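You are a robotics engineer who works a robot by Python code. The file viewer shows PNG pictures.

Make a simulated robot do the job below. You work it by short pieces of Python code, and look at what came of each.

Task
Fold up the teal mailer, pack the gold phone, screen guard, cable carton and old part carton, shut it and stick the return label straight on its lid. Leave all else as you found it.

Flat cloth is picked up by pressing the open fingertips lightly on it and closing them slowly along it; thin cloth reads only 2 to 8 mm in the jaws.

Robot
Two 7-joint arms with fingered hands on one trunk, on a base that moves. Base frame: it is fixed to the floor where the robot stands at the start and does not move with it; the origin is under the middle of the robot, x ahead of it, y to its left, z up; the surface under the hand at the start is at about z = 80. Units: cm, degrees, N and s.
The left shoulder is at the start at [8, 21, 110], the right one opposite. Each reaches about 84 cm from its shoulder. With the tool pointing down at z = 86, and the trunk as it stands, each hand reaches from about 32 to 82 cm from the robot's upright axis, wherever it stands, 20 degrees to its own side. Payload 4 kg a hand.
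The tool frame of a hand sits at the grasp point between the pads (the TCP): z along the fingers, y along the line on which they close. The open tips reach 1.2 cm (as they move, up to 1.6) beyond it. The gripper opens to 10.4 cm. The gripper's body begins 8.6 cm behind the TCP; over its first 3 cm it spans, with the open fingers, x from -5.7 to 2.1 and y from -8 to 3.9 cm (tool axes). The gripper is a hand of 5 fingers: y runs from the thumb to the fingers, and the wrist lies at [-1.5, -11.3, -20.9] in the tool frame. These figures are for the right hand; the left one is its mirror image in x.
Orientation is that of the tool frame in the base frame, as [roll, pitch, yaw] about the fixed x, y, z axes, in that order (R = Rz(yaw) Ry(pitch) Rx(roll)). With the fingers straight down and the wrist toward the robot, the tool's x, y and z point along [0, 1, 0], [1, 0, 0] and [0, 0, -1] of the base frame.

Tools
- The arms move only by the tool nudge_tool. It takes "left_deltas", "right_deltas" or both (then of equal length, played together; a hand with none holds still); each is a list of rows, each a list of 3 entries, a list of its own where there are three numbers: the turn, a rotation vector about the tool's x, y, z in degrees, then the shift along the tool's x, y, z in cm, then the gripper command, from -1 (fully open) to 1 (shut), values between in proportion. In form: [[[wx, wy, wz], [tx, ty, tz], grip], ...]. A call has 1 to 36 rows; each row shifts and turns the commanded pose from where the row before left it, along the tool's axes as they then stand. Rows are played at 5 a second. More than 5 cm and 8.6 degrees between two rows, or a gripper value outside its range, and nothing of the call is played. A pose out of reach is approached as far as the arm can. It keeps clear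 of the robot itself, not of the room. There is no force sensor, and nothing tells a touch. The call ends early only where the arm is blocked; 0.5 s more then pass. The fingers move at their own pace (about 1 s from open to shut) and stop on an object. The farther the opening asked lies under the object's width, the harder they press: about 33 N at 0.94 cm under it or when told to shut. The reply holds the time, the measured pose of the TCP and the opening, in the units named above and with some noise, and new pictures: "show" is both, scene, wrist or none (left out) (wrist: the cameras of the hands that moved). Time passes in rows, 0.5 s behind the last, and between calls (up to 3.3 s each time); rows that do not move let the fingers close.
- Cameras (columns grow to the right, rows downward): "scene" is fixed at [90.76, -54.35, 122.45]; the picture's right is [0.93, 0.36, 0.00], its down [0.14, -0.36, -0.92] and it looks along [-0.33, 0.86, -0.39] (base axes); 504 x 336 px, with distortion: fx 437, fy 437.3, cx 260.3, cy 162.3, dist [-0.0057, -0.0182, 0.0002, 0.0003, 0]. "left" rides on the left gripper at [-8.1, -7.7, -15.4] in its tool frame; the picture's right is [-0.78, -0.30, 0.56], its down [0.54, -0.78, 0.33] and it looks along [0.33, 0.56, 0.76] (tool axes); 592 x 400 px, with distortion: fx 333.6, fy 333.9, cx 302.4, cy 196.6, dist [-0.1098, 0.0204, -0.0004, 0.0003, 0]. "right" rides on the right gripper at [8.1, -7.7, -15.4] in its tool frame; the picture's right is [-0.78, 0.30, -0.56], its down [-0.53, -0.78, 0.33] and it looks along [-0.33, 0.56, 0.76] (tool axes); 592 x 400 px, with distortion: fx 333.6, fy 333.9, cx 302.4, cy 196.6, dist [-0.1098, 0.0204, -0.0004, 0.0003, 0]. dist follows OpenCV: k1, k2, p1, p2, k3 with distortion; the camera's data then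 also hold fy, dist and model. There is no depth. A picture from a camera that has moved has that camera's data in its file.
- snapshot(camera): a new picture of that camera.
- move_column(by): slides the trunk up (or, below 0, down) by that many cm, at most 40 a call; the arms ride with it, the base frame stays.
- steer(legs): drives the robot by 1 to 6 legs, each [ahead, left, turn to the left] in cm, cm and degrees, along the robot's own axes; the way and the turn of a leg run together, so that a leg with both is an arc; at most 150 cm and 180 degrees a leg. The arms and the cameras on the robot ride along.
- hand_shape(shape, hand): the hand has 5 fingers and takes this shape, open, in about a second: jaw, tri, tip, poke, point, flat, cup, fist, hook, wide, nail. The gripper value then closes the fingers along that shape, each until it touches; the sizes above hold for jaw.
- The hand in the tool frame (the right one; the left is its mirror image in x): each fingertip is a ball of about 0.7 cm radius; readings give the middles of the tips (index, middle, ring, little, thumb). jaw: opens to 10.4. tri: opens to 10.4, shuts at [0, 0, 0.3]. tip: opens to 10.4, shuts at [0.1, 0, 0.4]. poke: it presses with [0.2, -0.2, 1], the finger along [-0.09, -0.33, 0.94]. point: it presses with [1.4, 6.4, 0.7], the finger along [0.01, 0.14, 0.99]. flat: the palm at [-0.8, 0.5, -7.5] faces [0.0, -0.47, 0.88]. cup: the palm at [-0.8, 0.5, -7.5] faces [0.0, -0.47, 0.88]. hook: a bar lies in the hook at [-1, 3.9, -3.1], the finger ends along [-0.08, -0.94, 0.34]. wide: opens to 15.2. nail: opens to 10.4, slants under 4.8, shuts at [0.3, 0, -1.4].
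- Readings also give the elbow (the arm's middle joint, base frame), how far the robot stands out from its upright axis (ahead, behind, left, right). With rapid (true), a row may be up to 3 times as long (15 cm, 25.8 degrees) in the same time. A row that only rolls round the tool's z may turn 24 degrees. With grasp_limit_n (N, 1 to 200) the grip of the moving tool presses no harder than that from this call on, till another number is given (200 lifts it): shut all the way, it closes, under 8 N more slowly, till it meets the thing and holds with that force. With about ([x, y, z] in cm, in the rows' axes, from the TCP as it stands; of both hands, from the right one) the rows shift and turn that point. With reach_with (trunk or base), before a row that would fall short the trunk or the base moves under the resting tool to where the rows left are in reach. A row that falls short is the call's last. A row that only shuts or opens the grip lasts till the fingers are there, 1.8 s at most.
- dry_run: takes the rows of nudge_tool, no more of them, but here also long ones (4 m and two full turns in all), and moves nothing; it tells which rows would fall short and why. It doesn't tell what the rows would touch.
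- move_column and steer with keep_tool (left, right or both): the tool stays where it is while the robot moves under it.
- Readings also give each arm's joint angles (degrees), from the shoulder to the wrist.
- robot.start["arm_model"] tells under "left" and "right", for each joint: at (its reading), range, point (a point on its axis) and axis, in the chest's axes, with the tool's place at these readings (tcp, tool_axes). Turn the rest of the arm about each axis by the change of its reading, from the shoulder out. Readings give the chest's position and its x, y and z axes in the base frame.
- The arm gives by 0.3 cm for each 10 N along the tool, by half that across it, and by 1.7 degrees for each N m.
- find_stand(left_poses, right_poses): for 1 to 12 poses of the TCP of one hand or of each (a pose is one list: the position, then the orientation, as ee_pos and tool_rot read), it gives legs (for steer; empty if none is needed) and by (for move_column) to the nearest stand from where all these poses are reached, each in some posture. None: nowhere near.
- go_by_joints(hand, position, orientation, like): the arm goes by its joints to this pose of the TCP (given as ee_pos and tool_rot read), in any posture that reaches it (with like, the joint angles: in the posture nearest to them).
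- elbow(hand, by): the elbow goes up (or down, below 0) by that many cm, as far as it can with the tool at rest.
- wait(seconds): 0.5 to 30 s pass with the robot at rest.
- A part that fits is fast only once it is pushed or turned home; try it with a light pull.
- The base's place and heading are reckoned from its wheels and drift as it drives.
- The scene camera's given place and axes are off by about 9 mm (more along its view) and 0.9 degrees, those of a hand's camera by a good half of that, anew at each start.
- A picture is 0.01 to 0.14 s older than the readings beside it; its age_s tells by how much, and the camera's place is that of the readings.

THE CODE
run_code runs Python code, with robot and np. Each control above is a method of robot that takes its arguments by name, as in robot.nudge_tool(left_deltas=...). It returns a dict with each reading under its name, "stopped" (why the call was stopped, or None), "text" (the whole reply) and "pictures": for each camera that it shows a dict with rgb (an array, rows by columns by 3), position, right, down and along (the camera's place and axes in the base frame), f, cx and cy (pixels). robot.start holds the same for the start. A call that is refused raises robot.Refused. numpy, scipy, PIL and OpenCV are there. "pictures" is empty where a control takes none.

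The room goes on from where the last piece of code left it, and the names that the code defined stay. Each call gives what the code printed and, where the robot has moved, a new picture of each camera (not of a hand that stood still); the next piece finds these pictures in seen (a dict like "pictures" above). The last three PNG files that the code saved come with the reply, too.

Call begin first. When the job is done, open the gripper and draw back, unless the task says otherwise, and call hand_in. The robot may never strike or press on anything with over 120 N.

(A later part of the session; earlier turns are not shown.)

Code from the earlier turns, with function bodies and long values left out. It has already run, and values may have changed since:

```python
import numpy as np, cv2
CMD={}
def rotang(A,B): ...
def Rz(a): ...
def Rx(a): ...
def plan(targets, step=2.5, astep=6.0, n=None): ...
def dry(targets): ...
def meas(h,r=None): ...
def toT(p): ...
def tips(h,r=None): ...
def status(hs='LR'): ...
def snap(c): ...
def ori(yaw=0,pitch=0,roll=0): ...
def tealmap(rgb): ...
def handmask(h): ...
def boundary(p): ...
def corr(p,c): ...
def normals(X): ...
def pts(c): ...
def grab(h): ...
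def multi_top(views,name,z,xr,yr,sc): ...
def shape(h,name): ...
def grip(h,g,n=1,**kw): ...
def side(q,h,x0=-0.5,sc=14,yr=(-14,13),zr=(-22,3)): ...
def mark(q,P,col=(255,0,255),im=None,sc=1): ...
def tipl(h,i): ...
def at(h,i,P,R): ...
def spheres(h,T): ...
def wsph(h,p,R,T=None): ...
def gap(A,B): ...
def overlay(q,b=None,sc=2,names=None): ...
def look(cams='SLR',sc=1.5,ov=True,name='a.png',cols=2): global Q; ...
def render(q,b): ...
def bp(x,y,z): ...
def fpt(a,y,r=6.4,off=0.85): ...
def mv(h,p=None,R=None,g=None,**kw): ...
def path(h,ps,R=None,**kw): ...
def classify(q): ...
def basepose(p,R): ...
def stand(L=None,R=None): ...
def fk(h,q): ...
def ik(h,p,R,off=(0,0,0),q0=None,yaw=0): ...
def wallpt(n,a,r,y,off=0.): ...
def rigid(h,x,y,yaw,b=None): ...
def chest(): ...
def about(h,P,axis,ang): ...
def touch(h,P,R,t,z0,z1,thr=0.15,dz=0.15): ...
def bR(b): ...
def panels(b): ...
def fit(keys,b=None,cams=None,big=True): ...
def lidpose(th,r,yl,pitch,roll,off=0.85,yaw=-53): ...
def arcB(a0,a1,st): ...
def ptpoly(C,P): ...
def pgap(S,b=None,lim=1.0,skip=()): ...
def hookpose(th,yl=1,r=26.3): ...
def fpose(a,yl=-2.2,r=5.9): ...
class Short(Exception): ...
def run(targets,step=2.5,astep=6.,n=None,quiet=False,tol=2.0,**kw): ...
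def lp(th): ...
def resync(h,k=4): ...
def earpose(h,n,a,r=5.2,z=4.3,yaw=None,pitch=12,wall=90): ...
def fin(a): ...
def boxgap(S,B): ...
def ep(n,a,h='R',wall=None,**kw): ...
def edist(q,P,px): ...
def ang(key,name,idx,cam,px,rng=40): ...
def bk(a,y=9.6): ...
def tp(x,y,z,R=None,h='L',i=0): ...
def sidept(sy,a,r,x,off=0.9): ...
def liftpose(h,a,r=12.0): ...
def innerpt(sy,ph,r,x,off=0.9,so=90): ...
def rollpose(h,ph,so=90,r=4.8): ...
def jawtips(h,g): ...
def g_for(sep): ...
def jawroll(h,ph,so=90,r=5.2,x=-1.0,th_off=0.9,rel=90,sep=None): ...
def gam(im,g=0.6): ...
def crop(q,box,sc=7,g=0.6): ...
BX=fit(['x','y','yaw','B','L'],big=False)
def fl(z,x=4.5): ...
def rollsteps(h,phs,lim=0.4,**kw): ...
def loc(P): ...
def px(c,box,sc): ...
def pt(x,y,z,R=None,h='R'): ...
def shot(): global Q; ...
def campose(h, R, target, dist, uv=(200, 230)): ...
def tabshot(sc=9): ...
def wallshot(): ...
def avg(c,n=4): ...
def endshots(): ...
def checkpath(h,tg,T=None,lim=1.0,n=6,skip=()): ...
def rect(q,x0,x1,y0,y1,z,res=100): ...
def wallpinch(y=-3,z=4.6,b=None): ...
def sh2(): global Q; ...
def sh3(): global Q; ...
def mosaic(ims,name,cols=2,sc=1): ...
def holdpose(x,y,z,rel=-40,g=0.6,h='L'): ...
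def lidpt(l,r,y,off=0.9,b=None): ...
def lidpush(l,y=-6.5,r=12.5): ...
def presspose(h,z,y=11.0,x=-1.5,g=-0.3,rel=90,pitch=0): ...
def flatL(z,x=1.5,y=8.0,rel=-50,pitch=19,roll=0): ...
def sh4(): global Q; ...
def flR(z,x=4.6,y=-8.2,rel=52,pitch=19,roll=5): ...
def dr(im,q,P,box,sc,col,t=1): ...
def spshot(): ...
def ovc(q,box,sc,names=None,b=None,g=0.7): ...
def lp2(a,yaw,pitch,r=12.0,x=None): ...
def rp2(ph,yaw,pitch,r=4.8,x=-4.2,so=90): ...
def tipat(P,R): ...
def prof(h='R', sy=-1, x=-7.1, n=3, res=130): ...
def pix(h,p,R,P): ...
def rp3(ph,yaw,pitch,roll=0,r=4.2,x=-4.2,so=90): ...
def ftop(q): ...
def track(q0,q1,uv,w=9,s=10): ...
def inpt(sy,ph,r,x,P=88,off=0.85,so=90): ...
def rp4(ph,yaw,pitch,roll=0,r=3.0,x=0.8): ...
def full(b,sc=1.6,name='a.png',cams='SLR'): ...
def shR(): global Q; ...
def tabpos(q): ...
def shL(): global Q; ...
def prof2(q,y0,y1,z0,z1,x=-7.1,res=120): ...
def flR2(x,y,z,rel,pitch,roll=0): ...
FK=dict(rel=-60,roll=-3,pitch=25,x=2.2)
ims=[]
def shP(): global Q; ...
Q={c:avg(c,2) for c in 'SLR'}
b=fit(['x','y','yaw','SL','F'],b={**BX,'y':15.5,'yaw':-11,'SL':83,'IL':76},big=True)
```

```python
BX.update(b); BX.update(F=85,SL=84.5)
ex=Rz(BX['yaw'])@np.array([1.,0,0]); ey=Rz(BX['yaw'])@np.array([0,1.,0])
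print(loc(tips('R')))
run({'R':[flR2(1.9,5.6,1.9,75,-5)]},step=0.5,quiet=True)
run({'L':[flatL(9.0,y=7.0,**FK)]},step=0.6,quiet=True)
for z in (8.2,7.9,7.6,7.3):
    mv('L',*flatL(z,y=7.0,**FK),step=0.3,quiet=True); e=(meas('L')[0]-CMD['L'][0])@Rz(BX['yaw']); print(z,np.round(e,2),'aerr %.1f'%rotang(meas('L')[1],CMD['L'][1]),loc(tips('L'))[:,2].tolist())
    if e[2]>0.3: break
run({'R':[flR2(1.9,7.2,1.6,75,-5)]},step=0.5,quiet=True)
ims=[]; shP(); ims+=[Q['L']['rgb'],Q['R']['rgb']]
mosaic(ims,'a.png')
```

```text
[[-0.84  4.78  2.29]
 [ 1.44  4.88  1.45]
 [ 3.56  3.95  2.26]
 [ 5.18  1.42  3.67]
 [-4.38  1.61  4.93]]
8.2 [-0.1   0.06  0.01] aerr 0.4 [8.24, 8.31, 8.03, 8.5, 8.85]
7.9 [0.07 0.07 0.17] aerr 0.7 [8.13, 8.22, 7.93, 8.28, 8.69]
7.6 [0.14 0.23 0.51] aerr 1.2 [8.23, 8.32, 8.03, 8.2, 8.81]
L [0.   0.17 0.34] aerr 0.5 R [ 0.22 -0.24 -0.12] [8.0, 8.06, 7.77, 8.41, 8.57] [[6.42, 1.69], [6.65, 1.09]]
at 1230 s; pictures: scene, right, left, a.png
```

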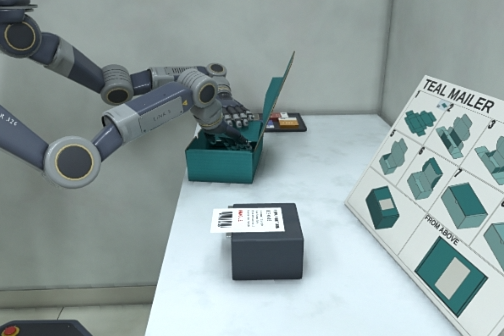

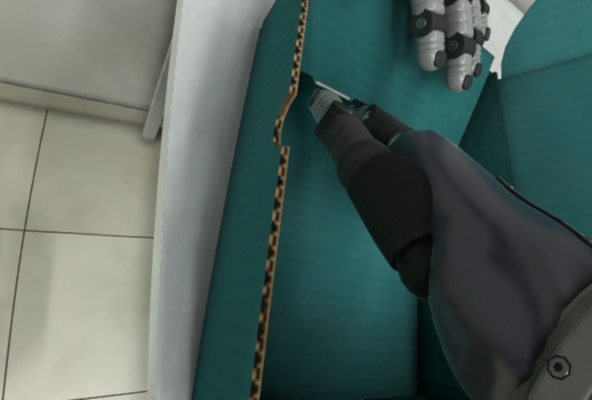

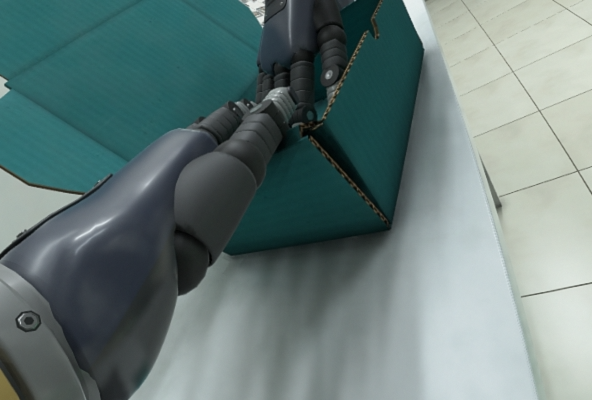

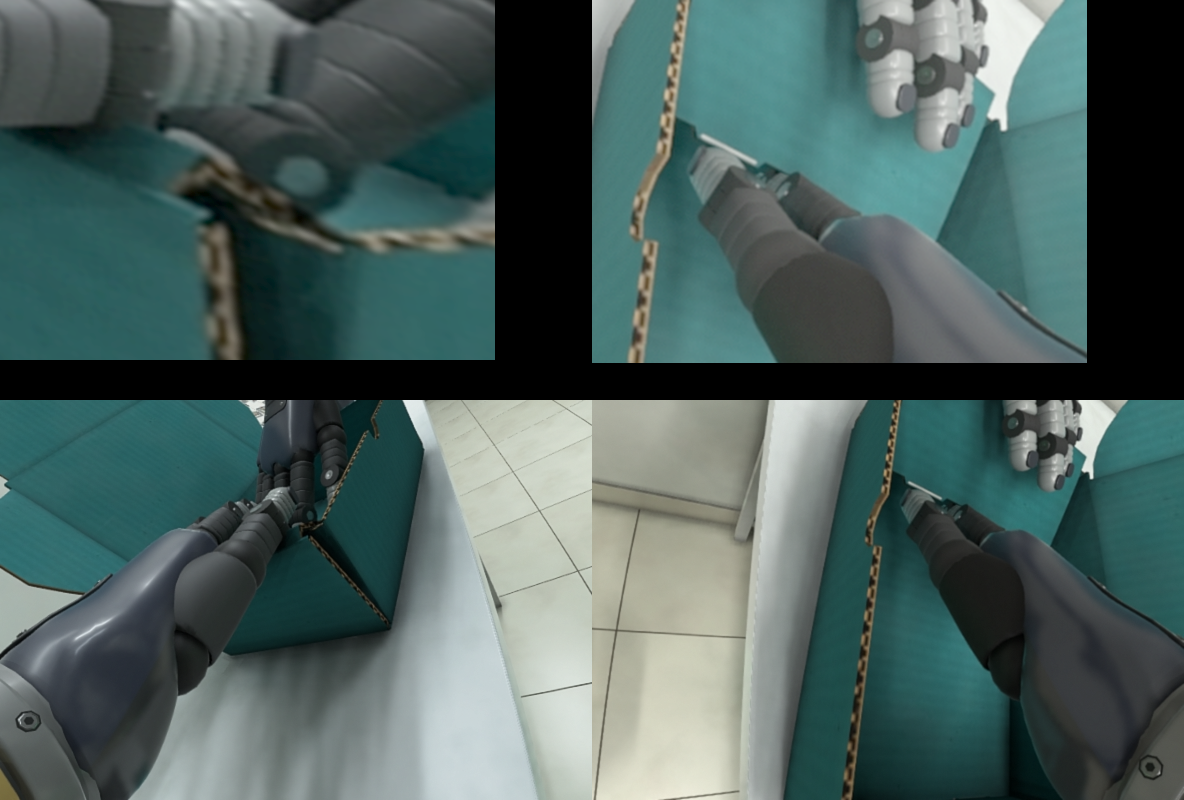

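```python
ims=[]
mv('L',*flatL(7.45,y=7.0,**FK),step=0.3,quiet=True)
for y,z in((7.0,2.8),(6.7,4.0),(6.4,5.0),(6.3,5.6)):
    mv('R',*flR2(1.9,y,z,75,-5),step=0.4,quiet=True); shP()
mosaic(ims,'a.png',cols=4)
```

```text
L [0.1  0.09 0.34] aerr 1.1 R [ 0.1  -0.14 -0.21] [7.89, 7.99, 7.71, 7.74, 8.35] [[6.27, 2.89], [6.54, 2.21]]
L [0.08 0.25 0.31] aerr 1.4 R [ 0.1  -0.01 -0.17] [7.88, 7.99, 7.71, 7.87, 8.31] [[6.11, 4.13], [6.38, 3.45]]
L [-0.1   0.09  0.29] aerr 0.7 R [ 0.15 -0.03 -0.14] [7.81, 7.89, 7.6, 7.91, 8.49] [[5.78, 5.16], [6.05, 4.48]]
L [0.04 0.08 0.35] aerr 0.4 R [ 0.11 -0.05 -0.09] [7.84, 7.91, 7.62, 7.94, 8.41] [[5.59, 5.67], [5.94, 5.13]]
at 1236 s; pictures: scene, right, a.png
```

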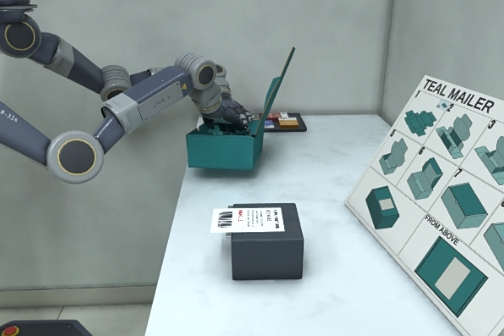

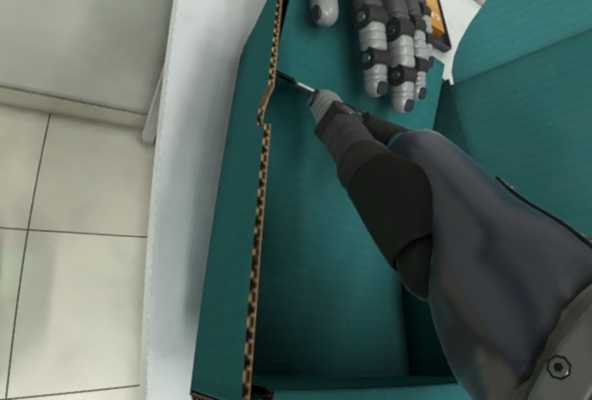

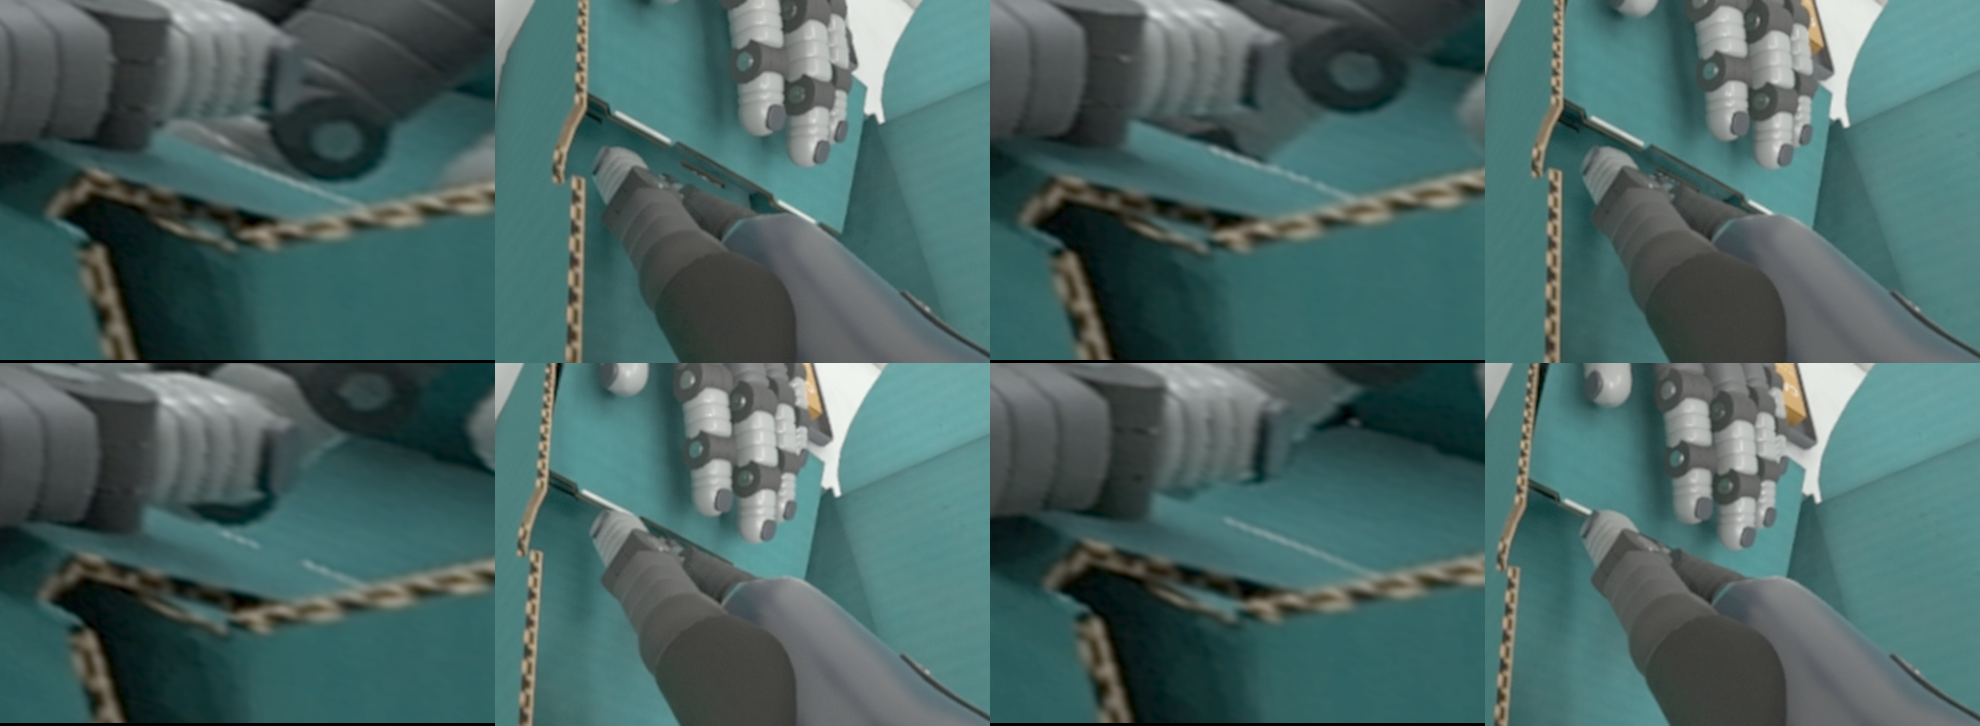

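```python
Q={c:avg(c,2) for c in 'SLR'}
b=fit(['x','y','yaw','z','roll','SL'],b={**BX,'y':15.5,'yaw':-9,'z':2,'roll':-10,'IL':66,'F':86},big=True)
b=fit(['x','y','yaw','z','roll','SL'],b=b,big=True)
full(b)
```

```text
fit 4186 {'x': 57.6, 'y': 15.8, 'yaw': -9.1, 'z': 1.1, 'roll': -7.4, 'SL': 80.0}
fit 4162 {'x': 57.6, 'y': 15.8, 'yaw': -9.1, 'z': 1.1, 'roll': -7.4, 'SL': 80.3}
at 1236 s; pictures: a.png
```

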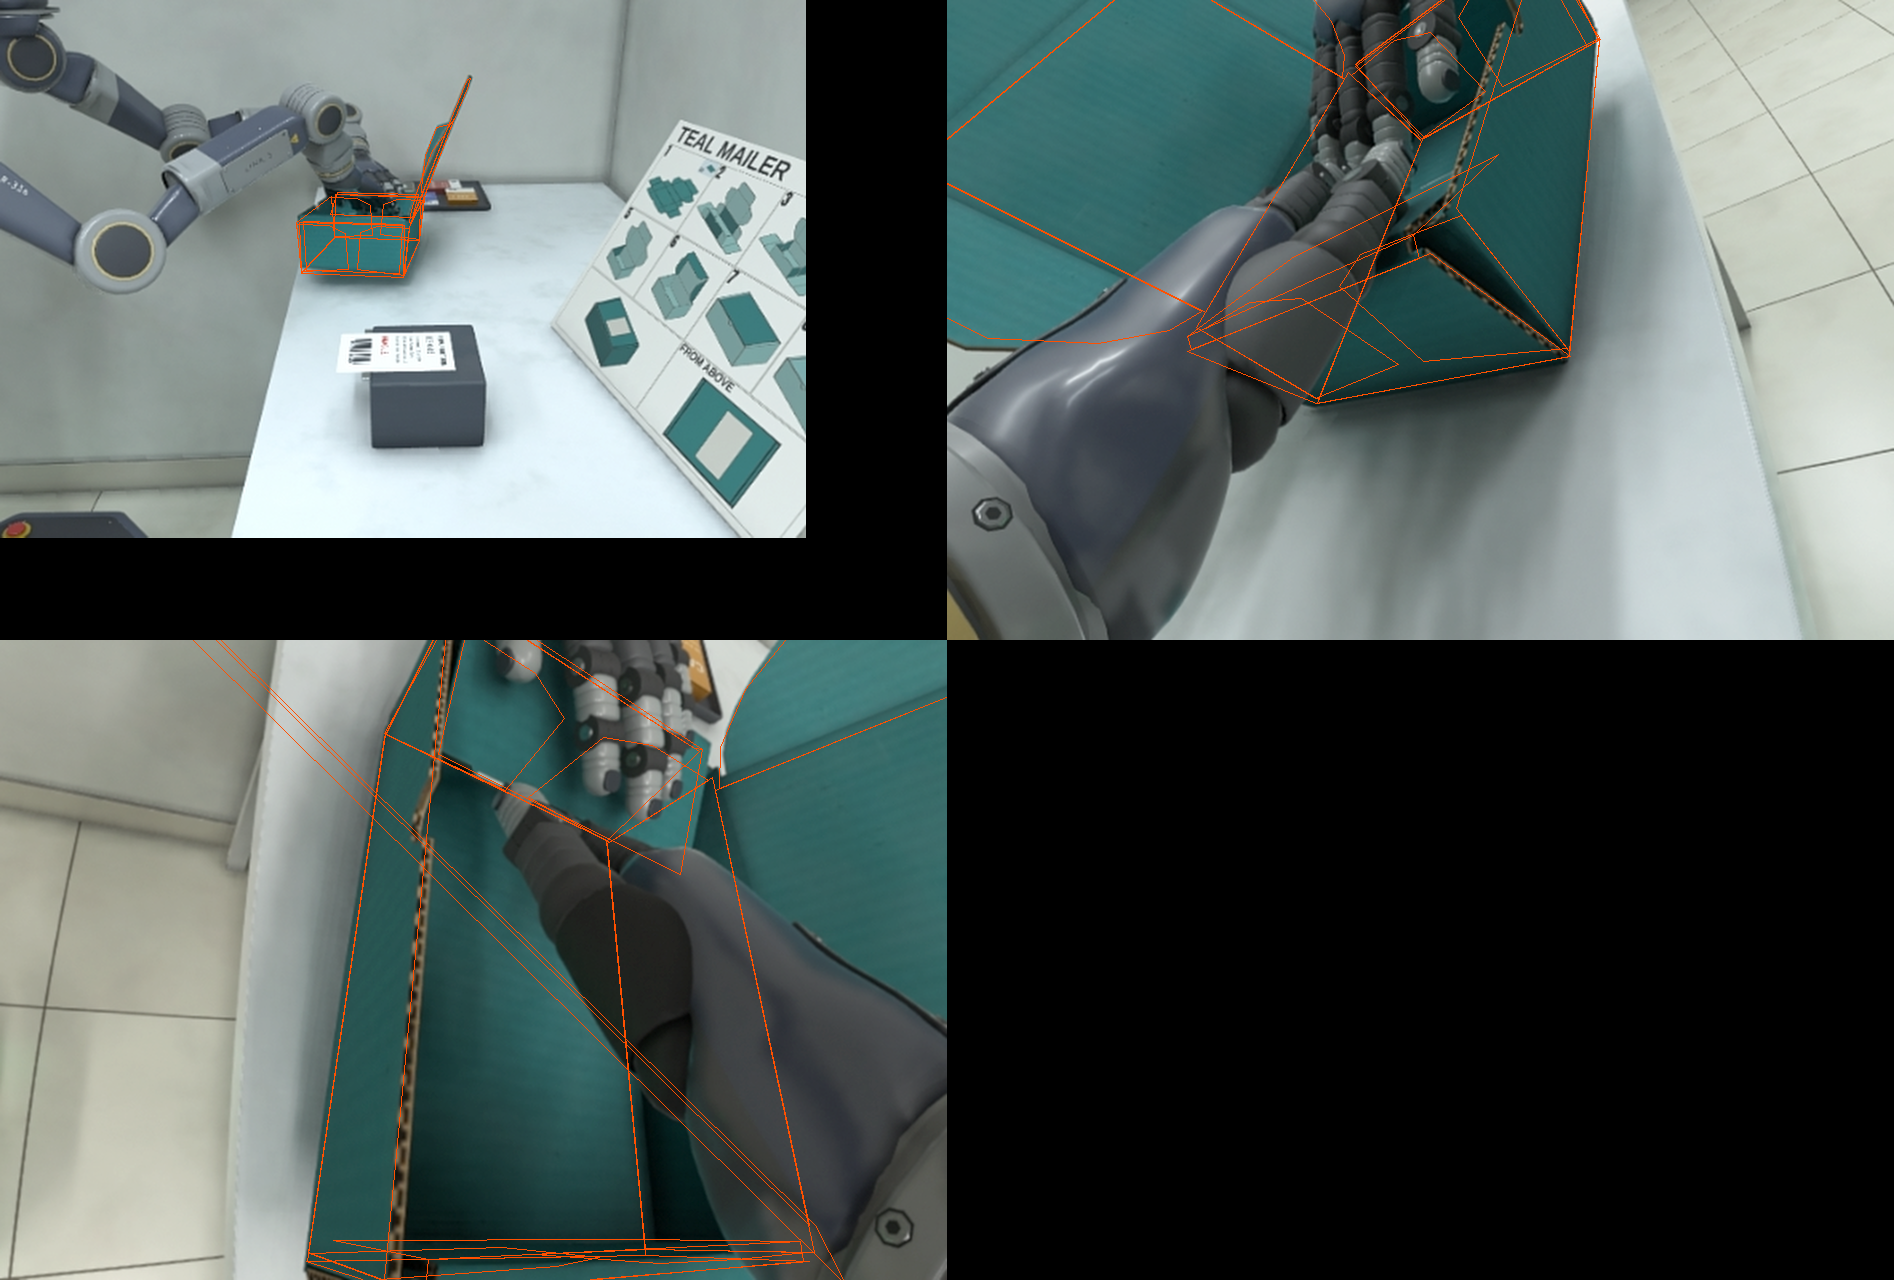

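```python
BX.update(x=b['x'],y=b['y']+0.0,yaw=b['yaw'])
ex=Rz(BX['yaw'])@np.array([1.,0,0]); ey=Rz(BX['yaw'])@np.array([0,1.,0])
ims=[]
for dy,dz in((0.7,0.1),(0.6,0.1),(0.5,0.05)):
    run({'L':[(CMD['L'][0]-dy*ey+[0,0,dz],None,None)],'R':[(CMD['R'][0]-dy*ey,None,None)]},step=0.15,quiet=True); shP(); ims.append(crop(grab('S'),(170,100,290,190),4))
mosaic(ims,'a.png',cols=3)
```

```text
L [0.08 0.08 0.24] aerr 0.6 R [ 0.09 -0.26 -0.11] [7.84, 7.92, 7.63, 7.95, 8.38] [[4.92, 6.24], [4.82, 5.1]]
L [ 0.02 -0.15  0.28] aerr 0.2 R [ 0.07 -0.1  -0.04] [7.93, 7.99, 7.7, 7.87, 8.52] [[4.56, 6.13], [4.38, 5.18]]
L [0.03 0.12 0.18] aerr 0.3 R [ 0.25 -0.17 -0.1 ] [7.91, 7.98, 7.69, 7.77, 8.55] [[3.93, 6.04], [3.81, 5.12]]
at 1241 s; pictures: scene, right, left, a.png
```

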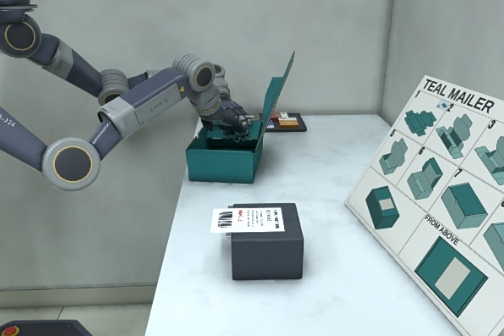

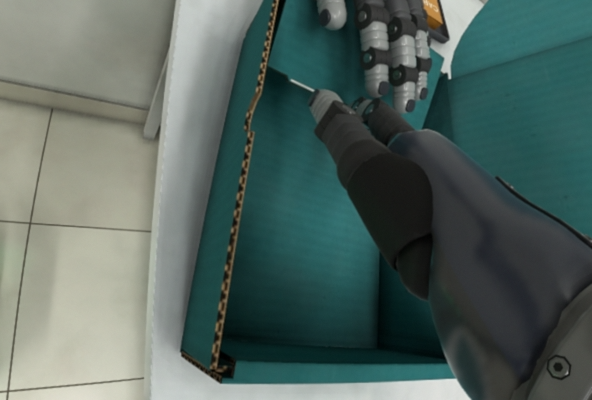

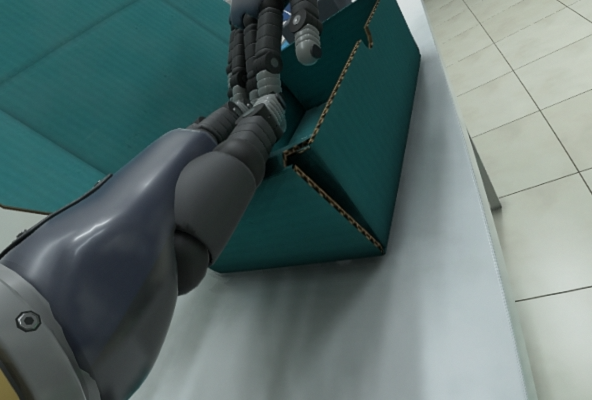

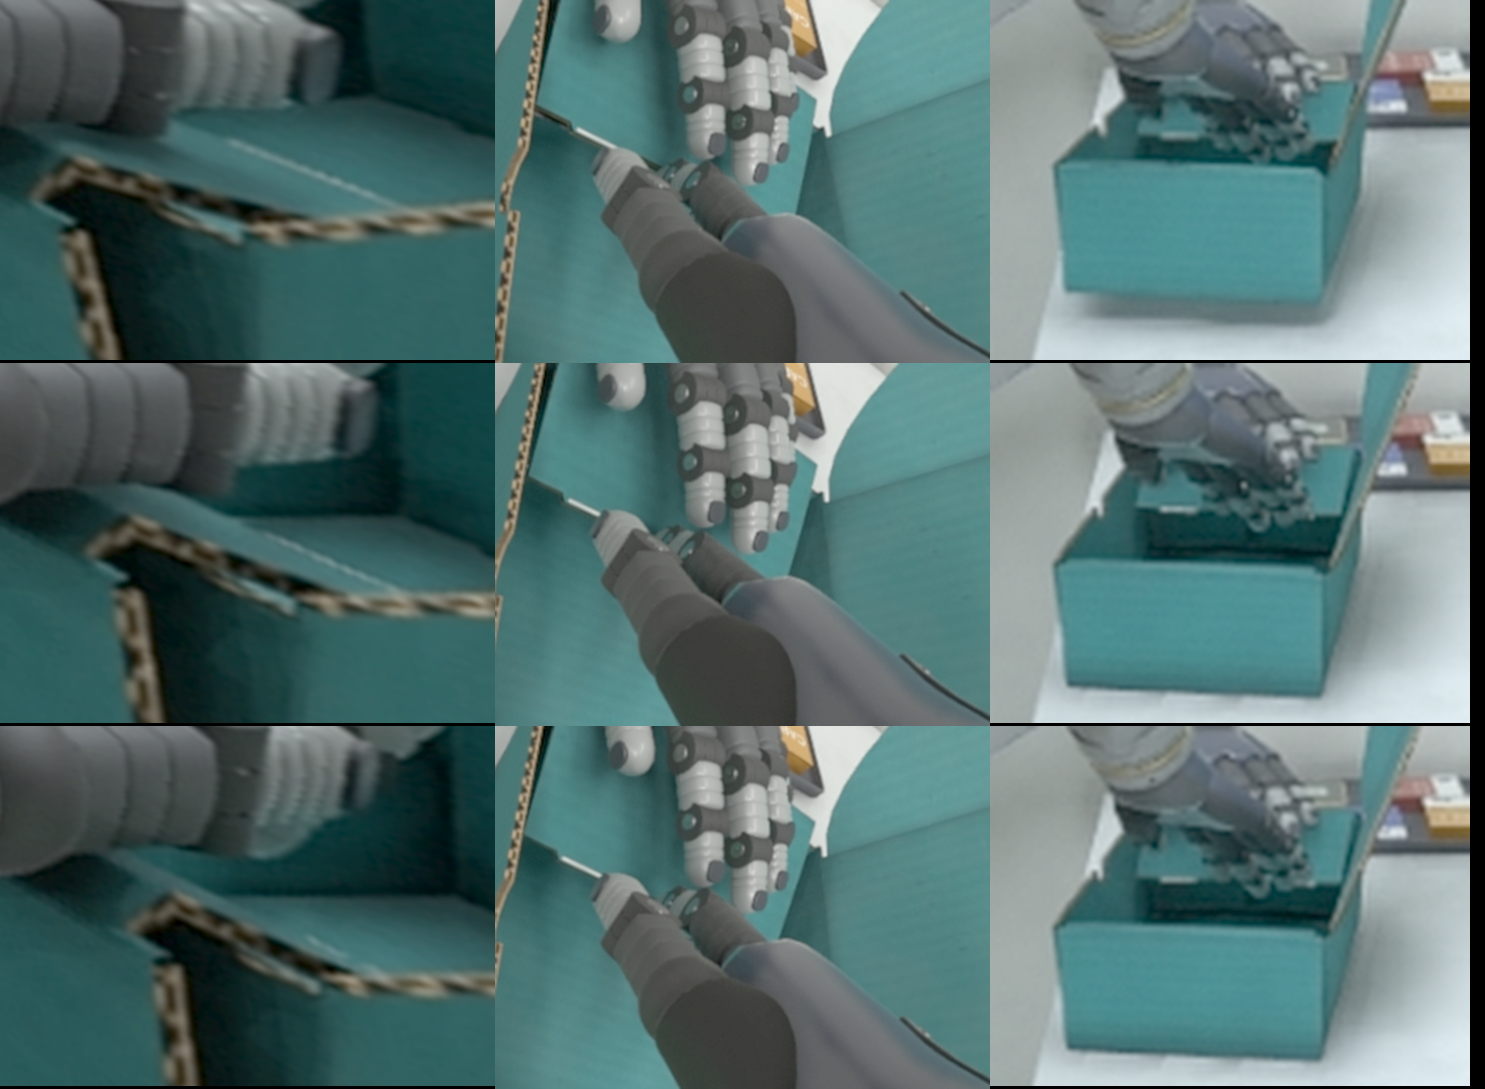

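```python
pR=CMD['R'][0].copy()
run({'R':[(pR-2.5*ey+[0,0,0.5],None,None),(pR-4*ey+[0,0,7],None,None)]},step=0.8,quiet=True)
ims=[]
mv('L',CMD['L'][0]-0.6*ey,step=0.15,quiet=True)
Q={c:avg(c,2) for c in 'SLR'}
b=fit(['x','y','yaw','SL','F'],b={**BX,'SL':88,'IL':58,'PL':62,'F':85},big=True); BX.update(b)
ex=Rz(BX['yaw'])@np.array([1.,0,0]); ey=Rz(BX['yaw'])@np.array([0,1.,0])
print(np.round((meas('L')[0]-CMD['L'][0]),2),loc(tips('L')))
mosaic([prof2(Q['L'],8.5,14,4.5,9.5),ovc(Q['R'],(150,0,500,300),2.2,['IL','PL','SL','F']),ovc(Q['L'],(200,60,420,280),2.8,['IL','PL','SL','F']),ovc(Q['S'],(170,90,290,195),6,['IL','PL','SL'])],'a.png')
```

```text
fit 3724 {'x': 57.7, 'y': 16.0, 'yaw': -9.6, 'SL': 85.3, 'F': 90.6}
[ 0.04 -0.01  0.21] [[-0.62  4.1   7.89]
 [ 1.79  4.16  7.94]
 [ 3.36  6.01  7.65]
 [ 4.27  9.17  7.88]
 [-5.34  6.92  8.49]]
at 1246 s; pictures: scene, right, left, a.png
```

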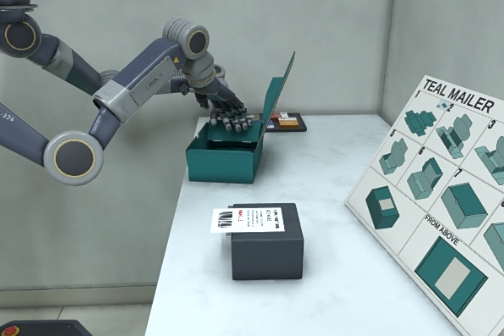

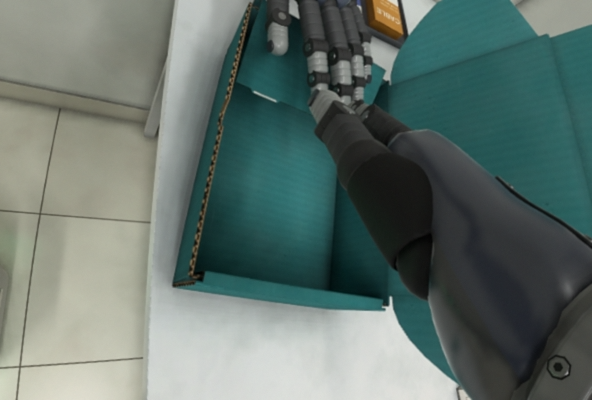

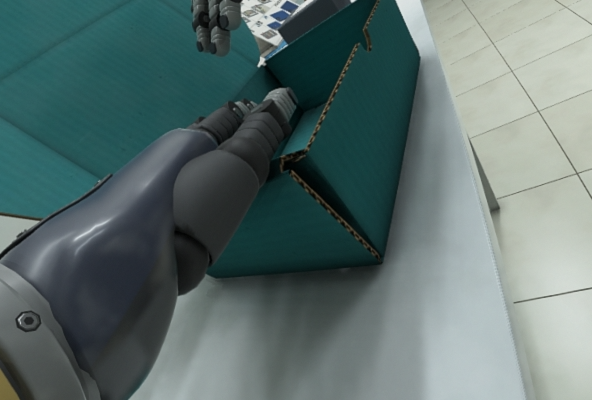

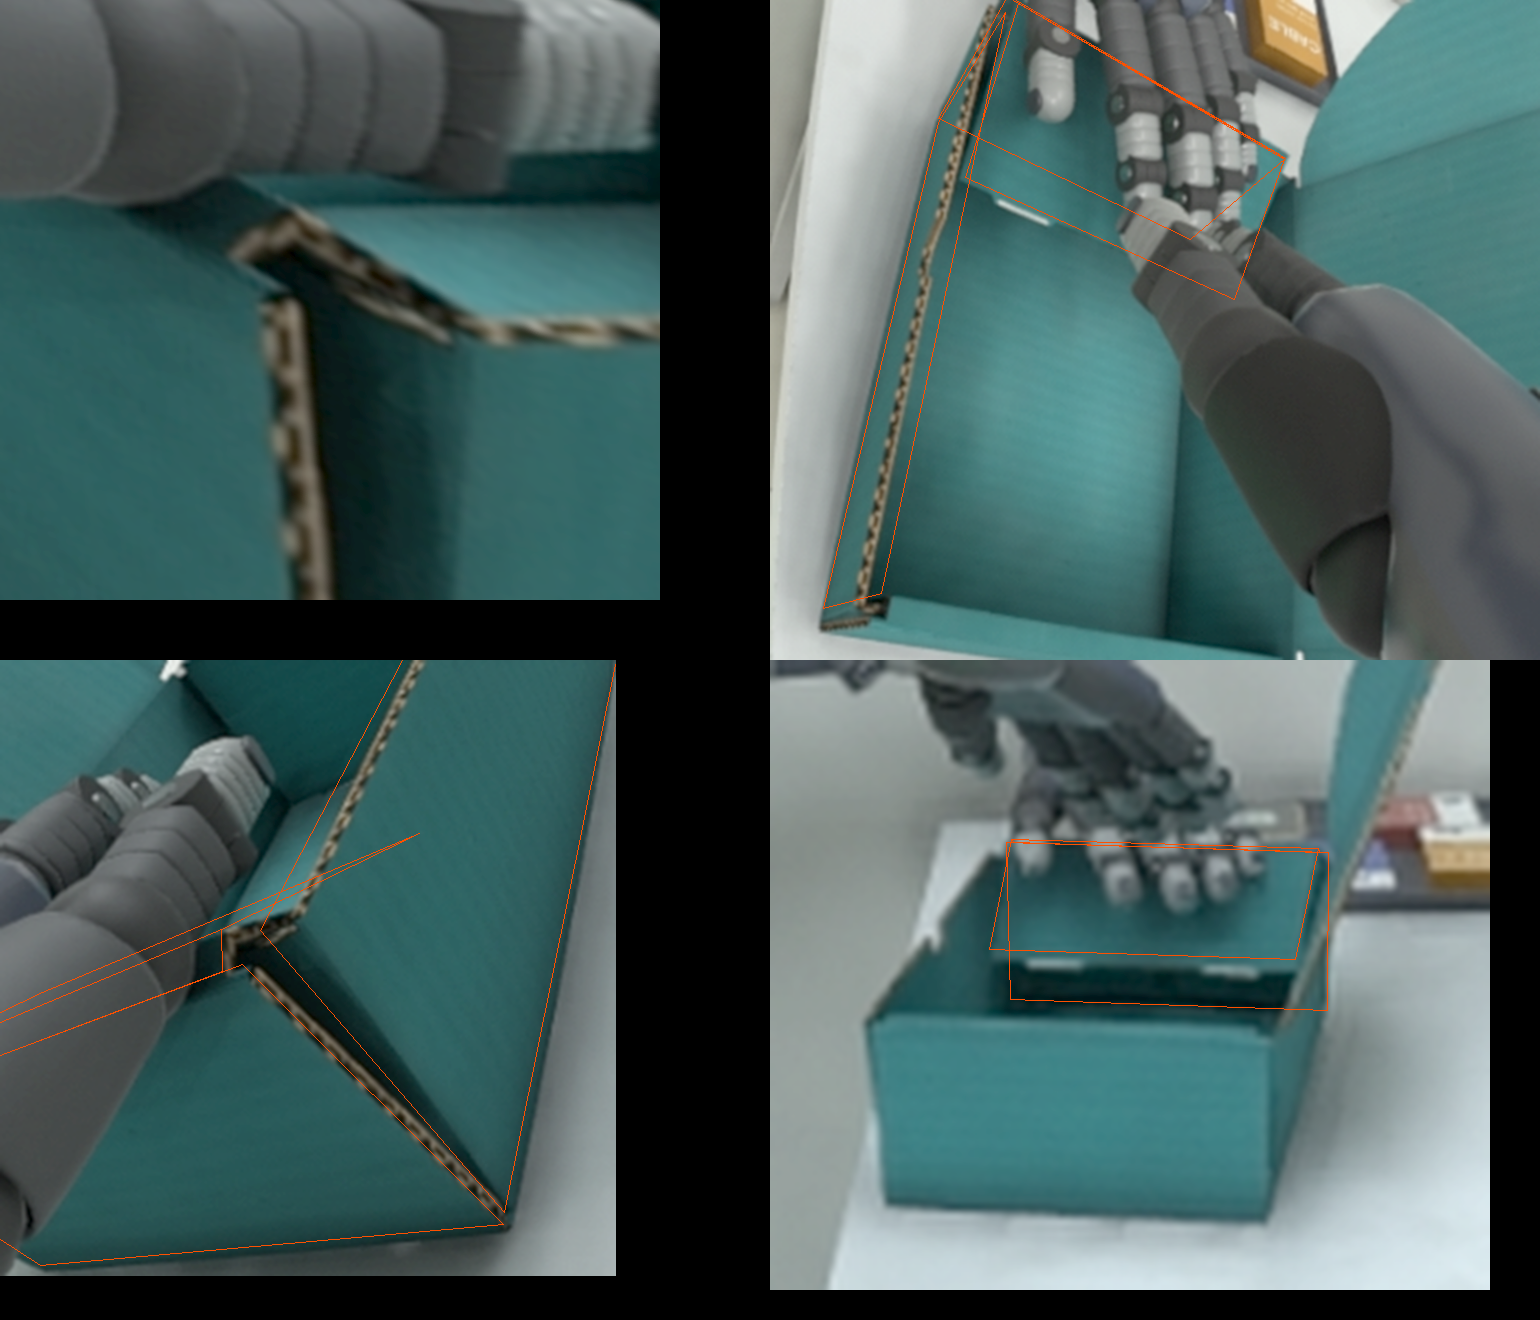

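```python
BX['F']=85
mv('L',CMD['L'][0]+[0,0,2.5],step=0.5,quiet=True)
mv('R',CMD['R'][0]+[0,0,3]-2*ey,step=1.5,quiet=True)
shape('R','jaw'); grip('R',0.6,n=3)
tg=[holdpose(-1.6,-3.6,13,rel=62),holdpose(-1.6,-3.6,2.2,rel=62)]; checkpath('R',tg)
run({'R':tg},step=2.0,quiet=True); mv('R',*holdpose(-1.6,-3.6,0.8,rel=62),step=0.4)
FK=dict(rel=-58,roll=-7,pitch=15,x=2.4)
run({'L':[flatL(9.5,y=8.0,**FK),flatL(7.9,y=8.0,**FK)]},step=0.8,quiet=True)
ims=[]
for z,y in((7.2,7.9),(6.9,7.4),(6.6,7.0),(6.3,6.9)):
    mv('L',*flatL(z,y=y,**FK),step=0.25,quiet=True); shP()
mosaic(ims,'a.png',cols=4)
```

```text
{} minz 92.1 disp 24.3 tray 26.4 other 4.7 (0.0, [-17, 65, -25, 63, 32, -85, -8], [32.0, -14.0, 97.0], [50.0, 3.0, 114.0])
{'base': (1.0, 'ix5')} minz 81.3 disp 23.7 tray 23.2 other 1.7 (0.0, [-16, 53, -27, 61, 30, -73, -12], [29.0, -16.0, 92.0], [50.0, 3.0, 103.0])
R pos [55.57 12.81 81.48] err [0.02 0.07 0.53] aerr 0.3 open 2.24 j [-16, 52, -26, 61, 29, -71, -13] elb [ 27. -16.  92.]
L [ 0.08 -0.12  0.13] aerr 0.5 R [0.01 0.08 0.51] [7.72, 7.46, 7.56, 7.66, 9.17] [[-1.69, 0.96], [-2.42, 0.86]]
L [0.15 0.04 0.26] aerr 0.8 R [0.13 0.04 0.43] [7.59, 7.35, 7.14, 7.6, 9.01] [[-1.87, 0.89], [-2.6, 0.81]]
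L [0.12 0.01 0.46] aerr 1.4 R [0.1  0.31 0.52] [7.55, 7.32, 7.37, 7.39, 8.92] [[-1.3, 0.91], [-2.25, 0.97]]
L [-0.01  0.09  0.56] aerr 1.5 R [0.14 0.31 0.57] [7.37, 7.16, 7.01, 7.47, 8.73] [[-1.41, 0.93], [-2.25, 1.03]]
at 1263 s; pictures: scene, right, left, a.png
```

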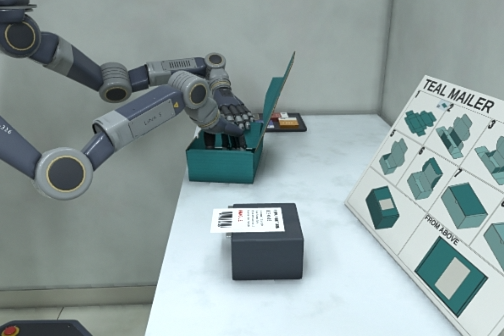

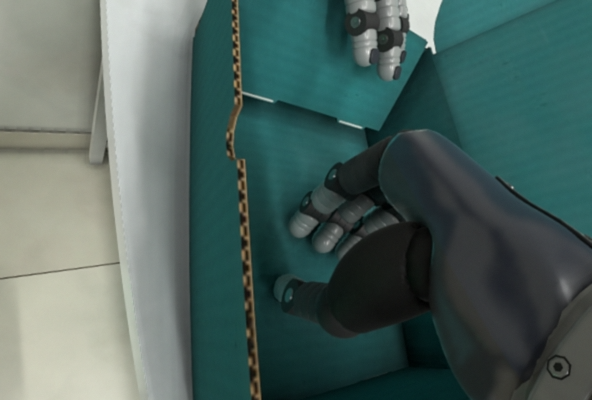

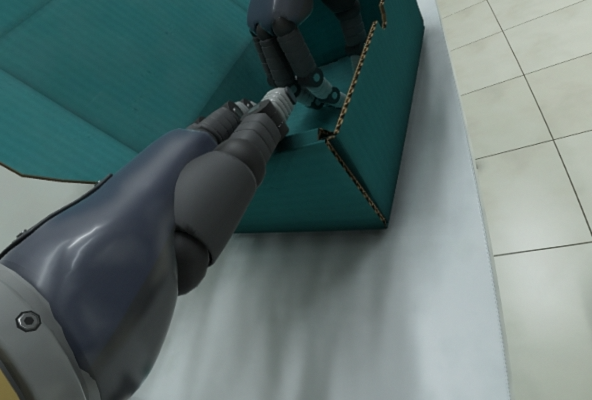

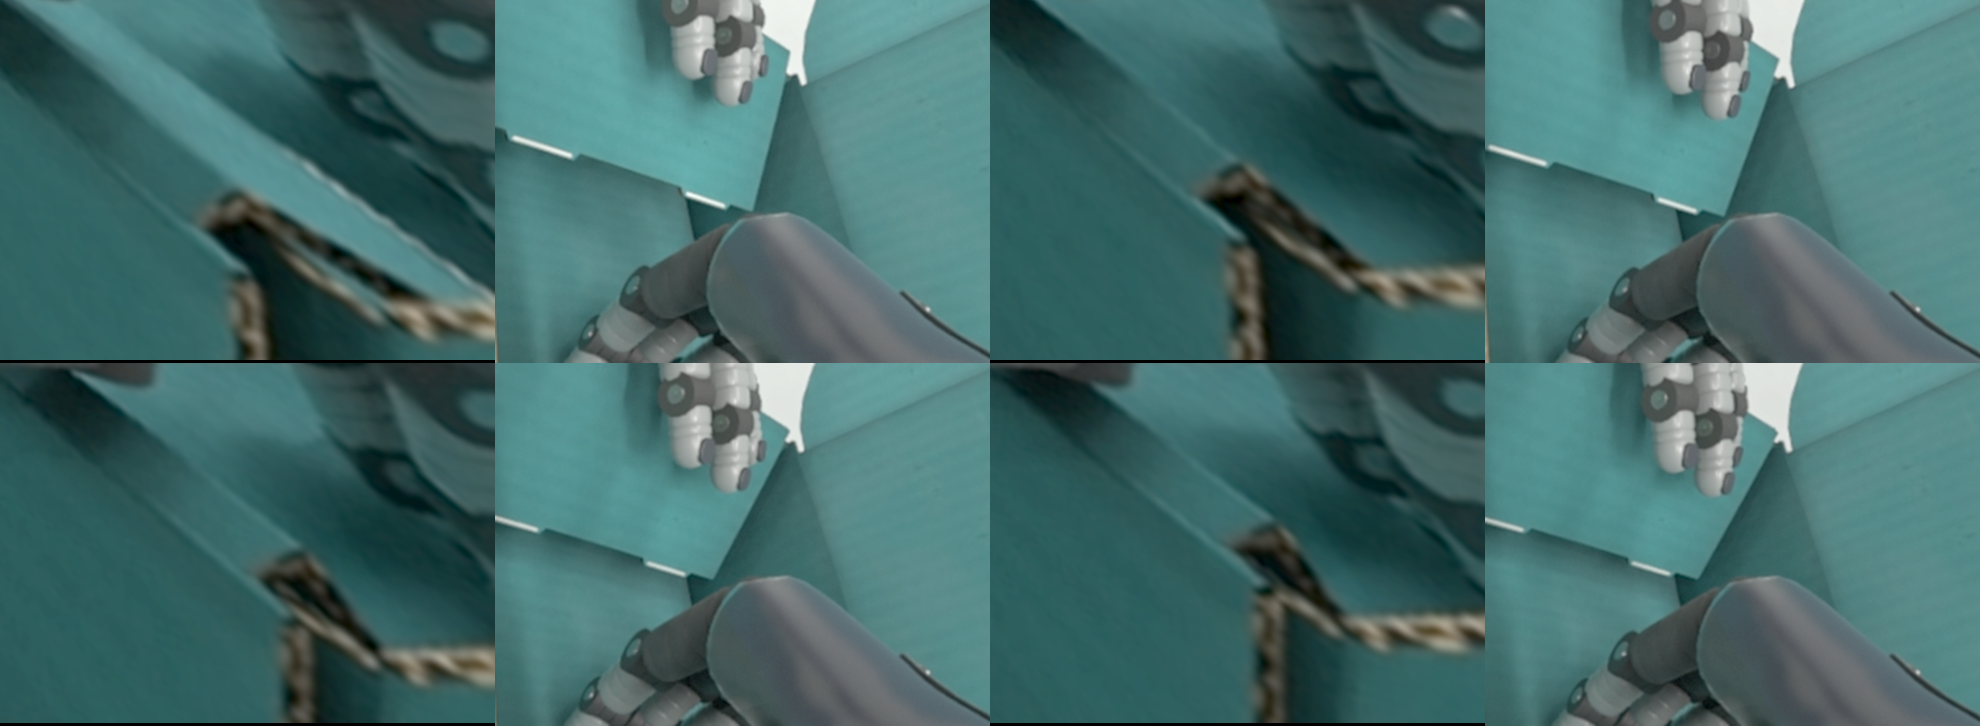

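```python
ims=[]
for z,y in((6.0,6.9),(5.7,6.9),(5.4,6.9),(5.15,6.9)):
    mv('L',*flatL(z,y=y,**FK),step=0.15,quiet=True); shP()
mosaic(ims,'a.png',cols=4)
```

```text
L [0.24 0.13 0.84] aerr 2.1 R [0.   0.04 0.64] [7.43, 7.22, 7.11, 7.52, 8.74] [[-1.79, 0.97], [-2.52, 1.09]]
L [0.21 0.09 0.99] aerr 2.8 R [-0.02  0.01  0.67] [7.36, 7.19, 7.2, 7.44, 8.6] [[-1.67, 1.08], [-2.55, 1.12]]
L [0.25 0.12 1.06] aerr 3.3 R [-0.03 -0.    0.68] [7.18, 7.03, 7.26, 7.35, 8.38] [[-1.67, 1.09], [-2.56, 1.13]]
L [0.25 0.09 1.26] aerr 3.7 R [ 0.04 -0.08  0.57] [7.17, 7.04, 6.9, 7.36, 8.33] [[-1.75, 0.98], [-2.64, 1.02]]
at 1266 s; pictures: scene, right, left, a.png
```

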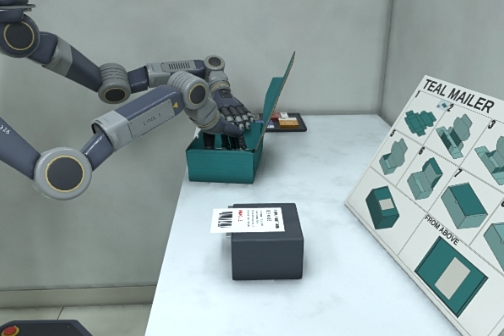

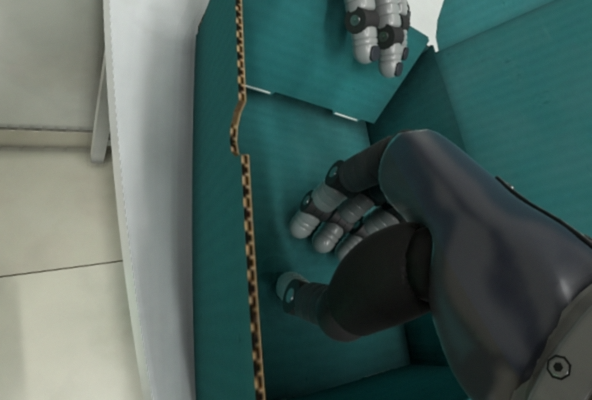

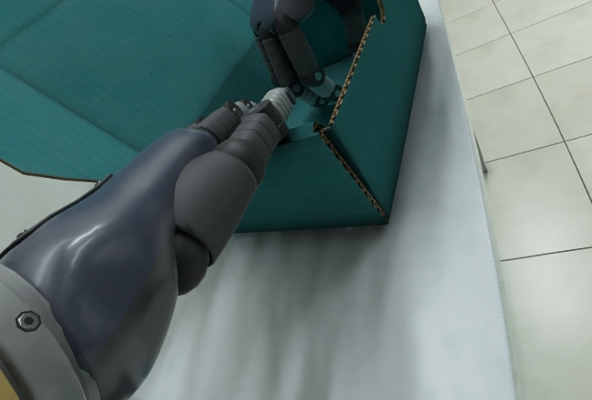

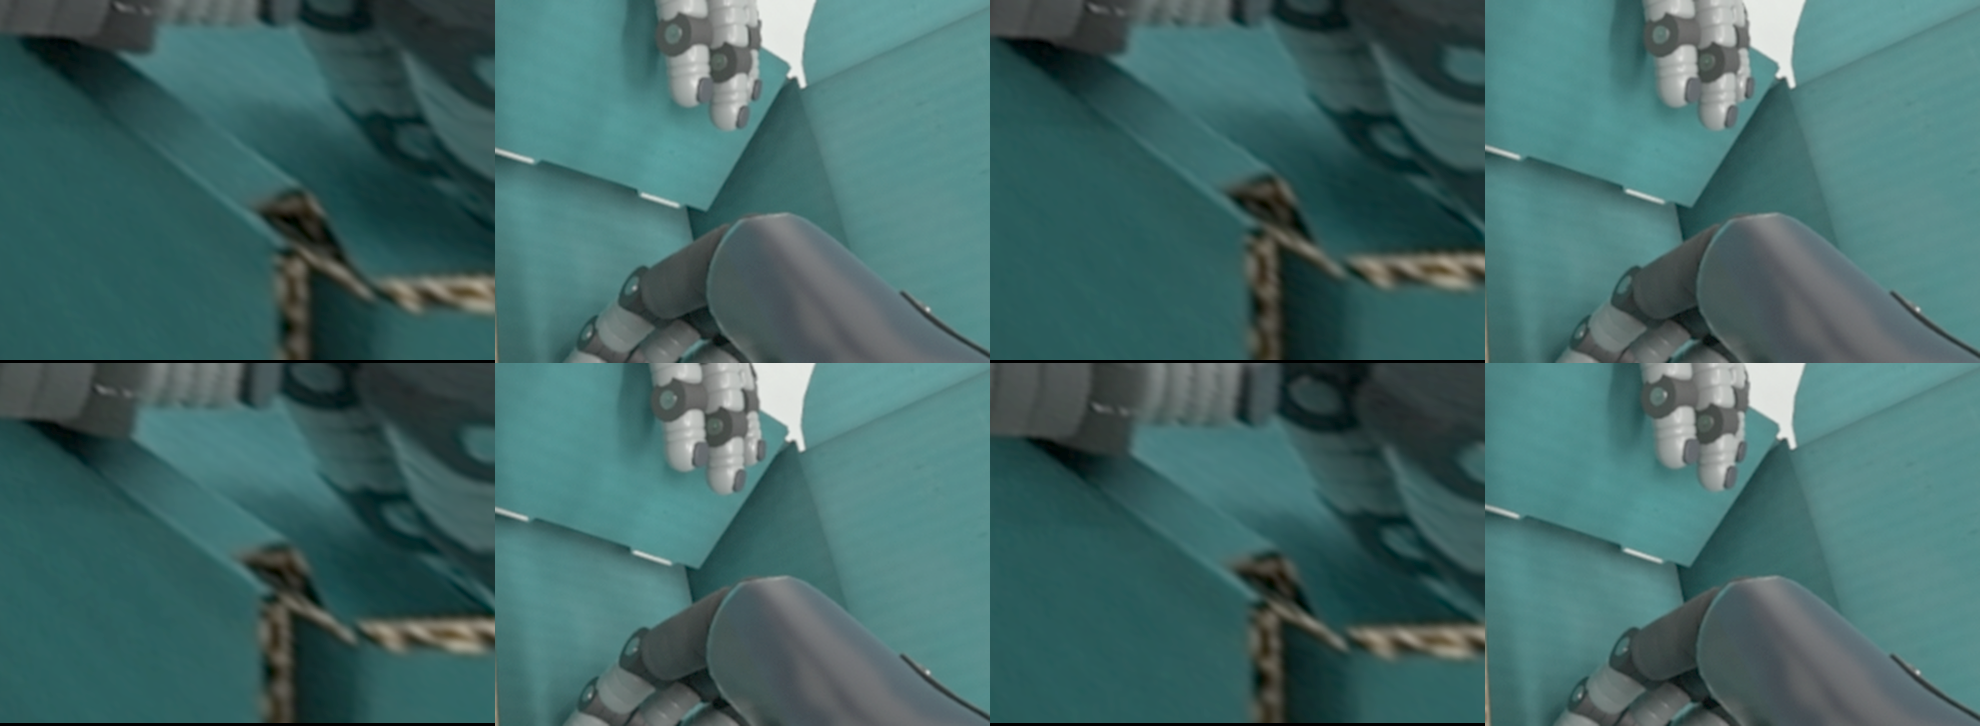

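```python
ims=[]
run({'L':[flatL(6.6,y=6.9,**FK),flatL(8.2,y=7.0,**FK)]},step=0.4,quiet=True); shP()
FK=dict(rel=-60,roll=-8,pitch=9,x=2.2)
run({'L':[flatL(8.6,y=8.7,**FK)]},step=0.5,astep=3,quiet=True)
for z,y in((7.6,8.7),(7.2,8.3),(6.8,8.05),(6.4,8.0),(6.1,8.0)):
    mv('L',*flatL(z,y=y,**FK),step=0.2,quiet=True); shP()
print(loc(tips('L')))
mosaic(ims,'a.png',cols=4)
```

```text
L [0.13 0.03 0.03] aerr 0.2 R [0.15 0.01 0.55] [8.58, 8.3, 8.0, 8.44, 10.07] [[-1.66, 0.96], [-2.54, 1.0]]
L [ 0.14 -0.02  0.19] aerr 0.4 R [0.12 0.   0.53] [8.32, 7.92, 8.03, 8.32, 10.29] [[-1.93, 1.1], [-2.55, 0.98]]
L [0.09 0.06 0.17] aerr 0.8 R [0.05 0.03 0.58] [7.96, 7.57, 7.68, 7.97, 9.89] [[-1.83, 0.93], [-2.56, 1.08]]
L [ 0.16 -0.1   0.27] aerr 1.4 R [0.11 0.12 0.62] [7.74, 7.36, 7.37, 7.75, 9.62] [[-1.53, 1.07], [-2.47, 1.12]]
L [0.16 0.11 0.49] aerr 1.8 R [0.13 0.12 0.59] [7.6, 7.24, 7.43, 7.64, 9.45] [[-1.77, 1.09], [-2.46, 1.09]]
L [0.3  0.09 0.6 ] aerr 2.4 R [0.08 0.14 0.6 ] [7.5, 7.16, 7.41, 7.55, 9.29] [[-1.76, 1.1], [-2.45, 1.1]]
[[-0.12  7.99  7.5 ]
 [ 2.26  8.13  7.16]
 [ 3.93  9.78  7.41]
 [ 4.68 13.31  7.55]
 [-4.59 10.47  9.29]]
at 1276 s; pictures: scene, right, left, a.png
```

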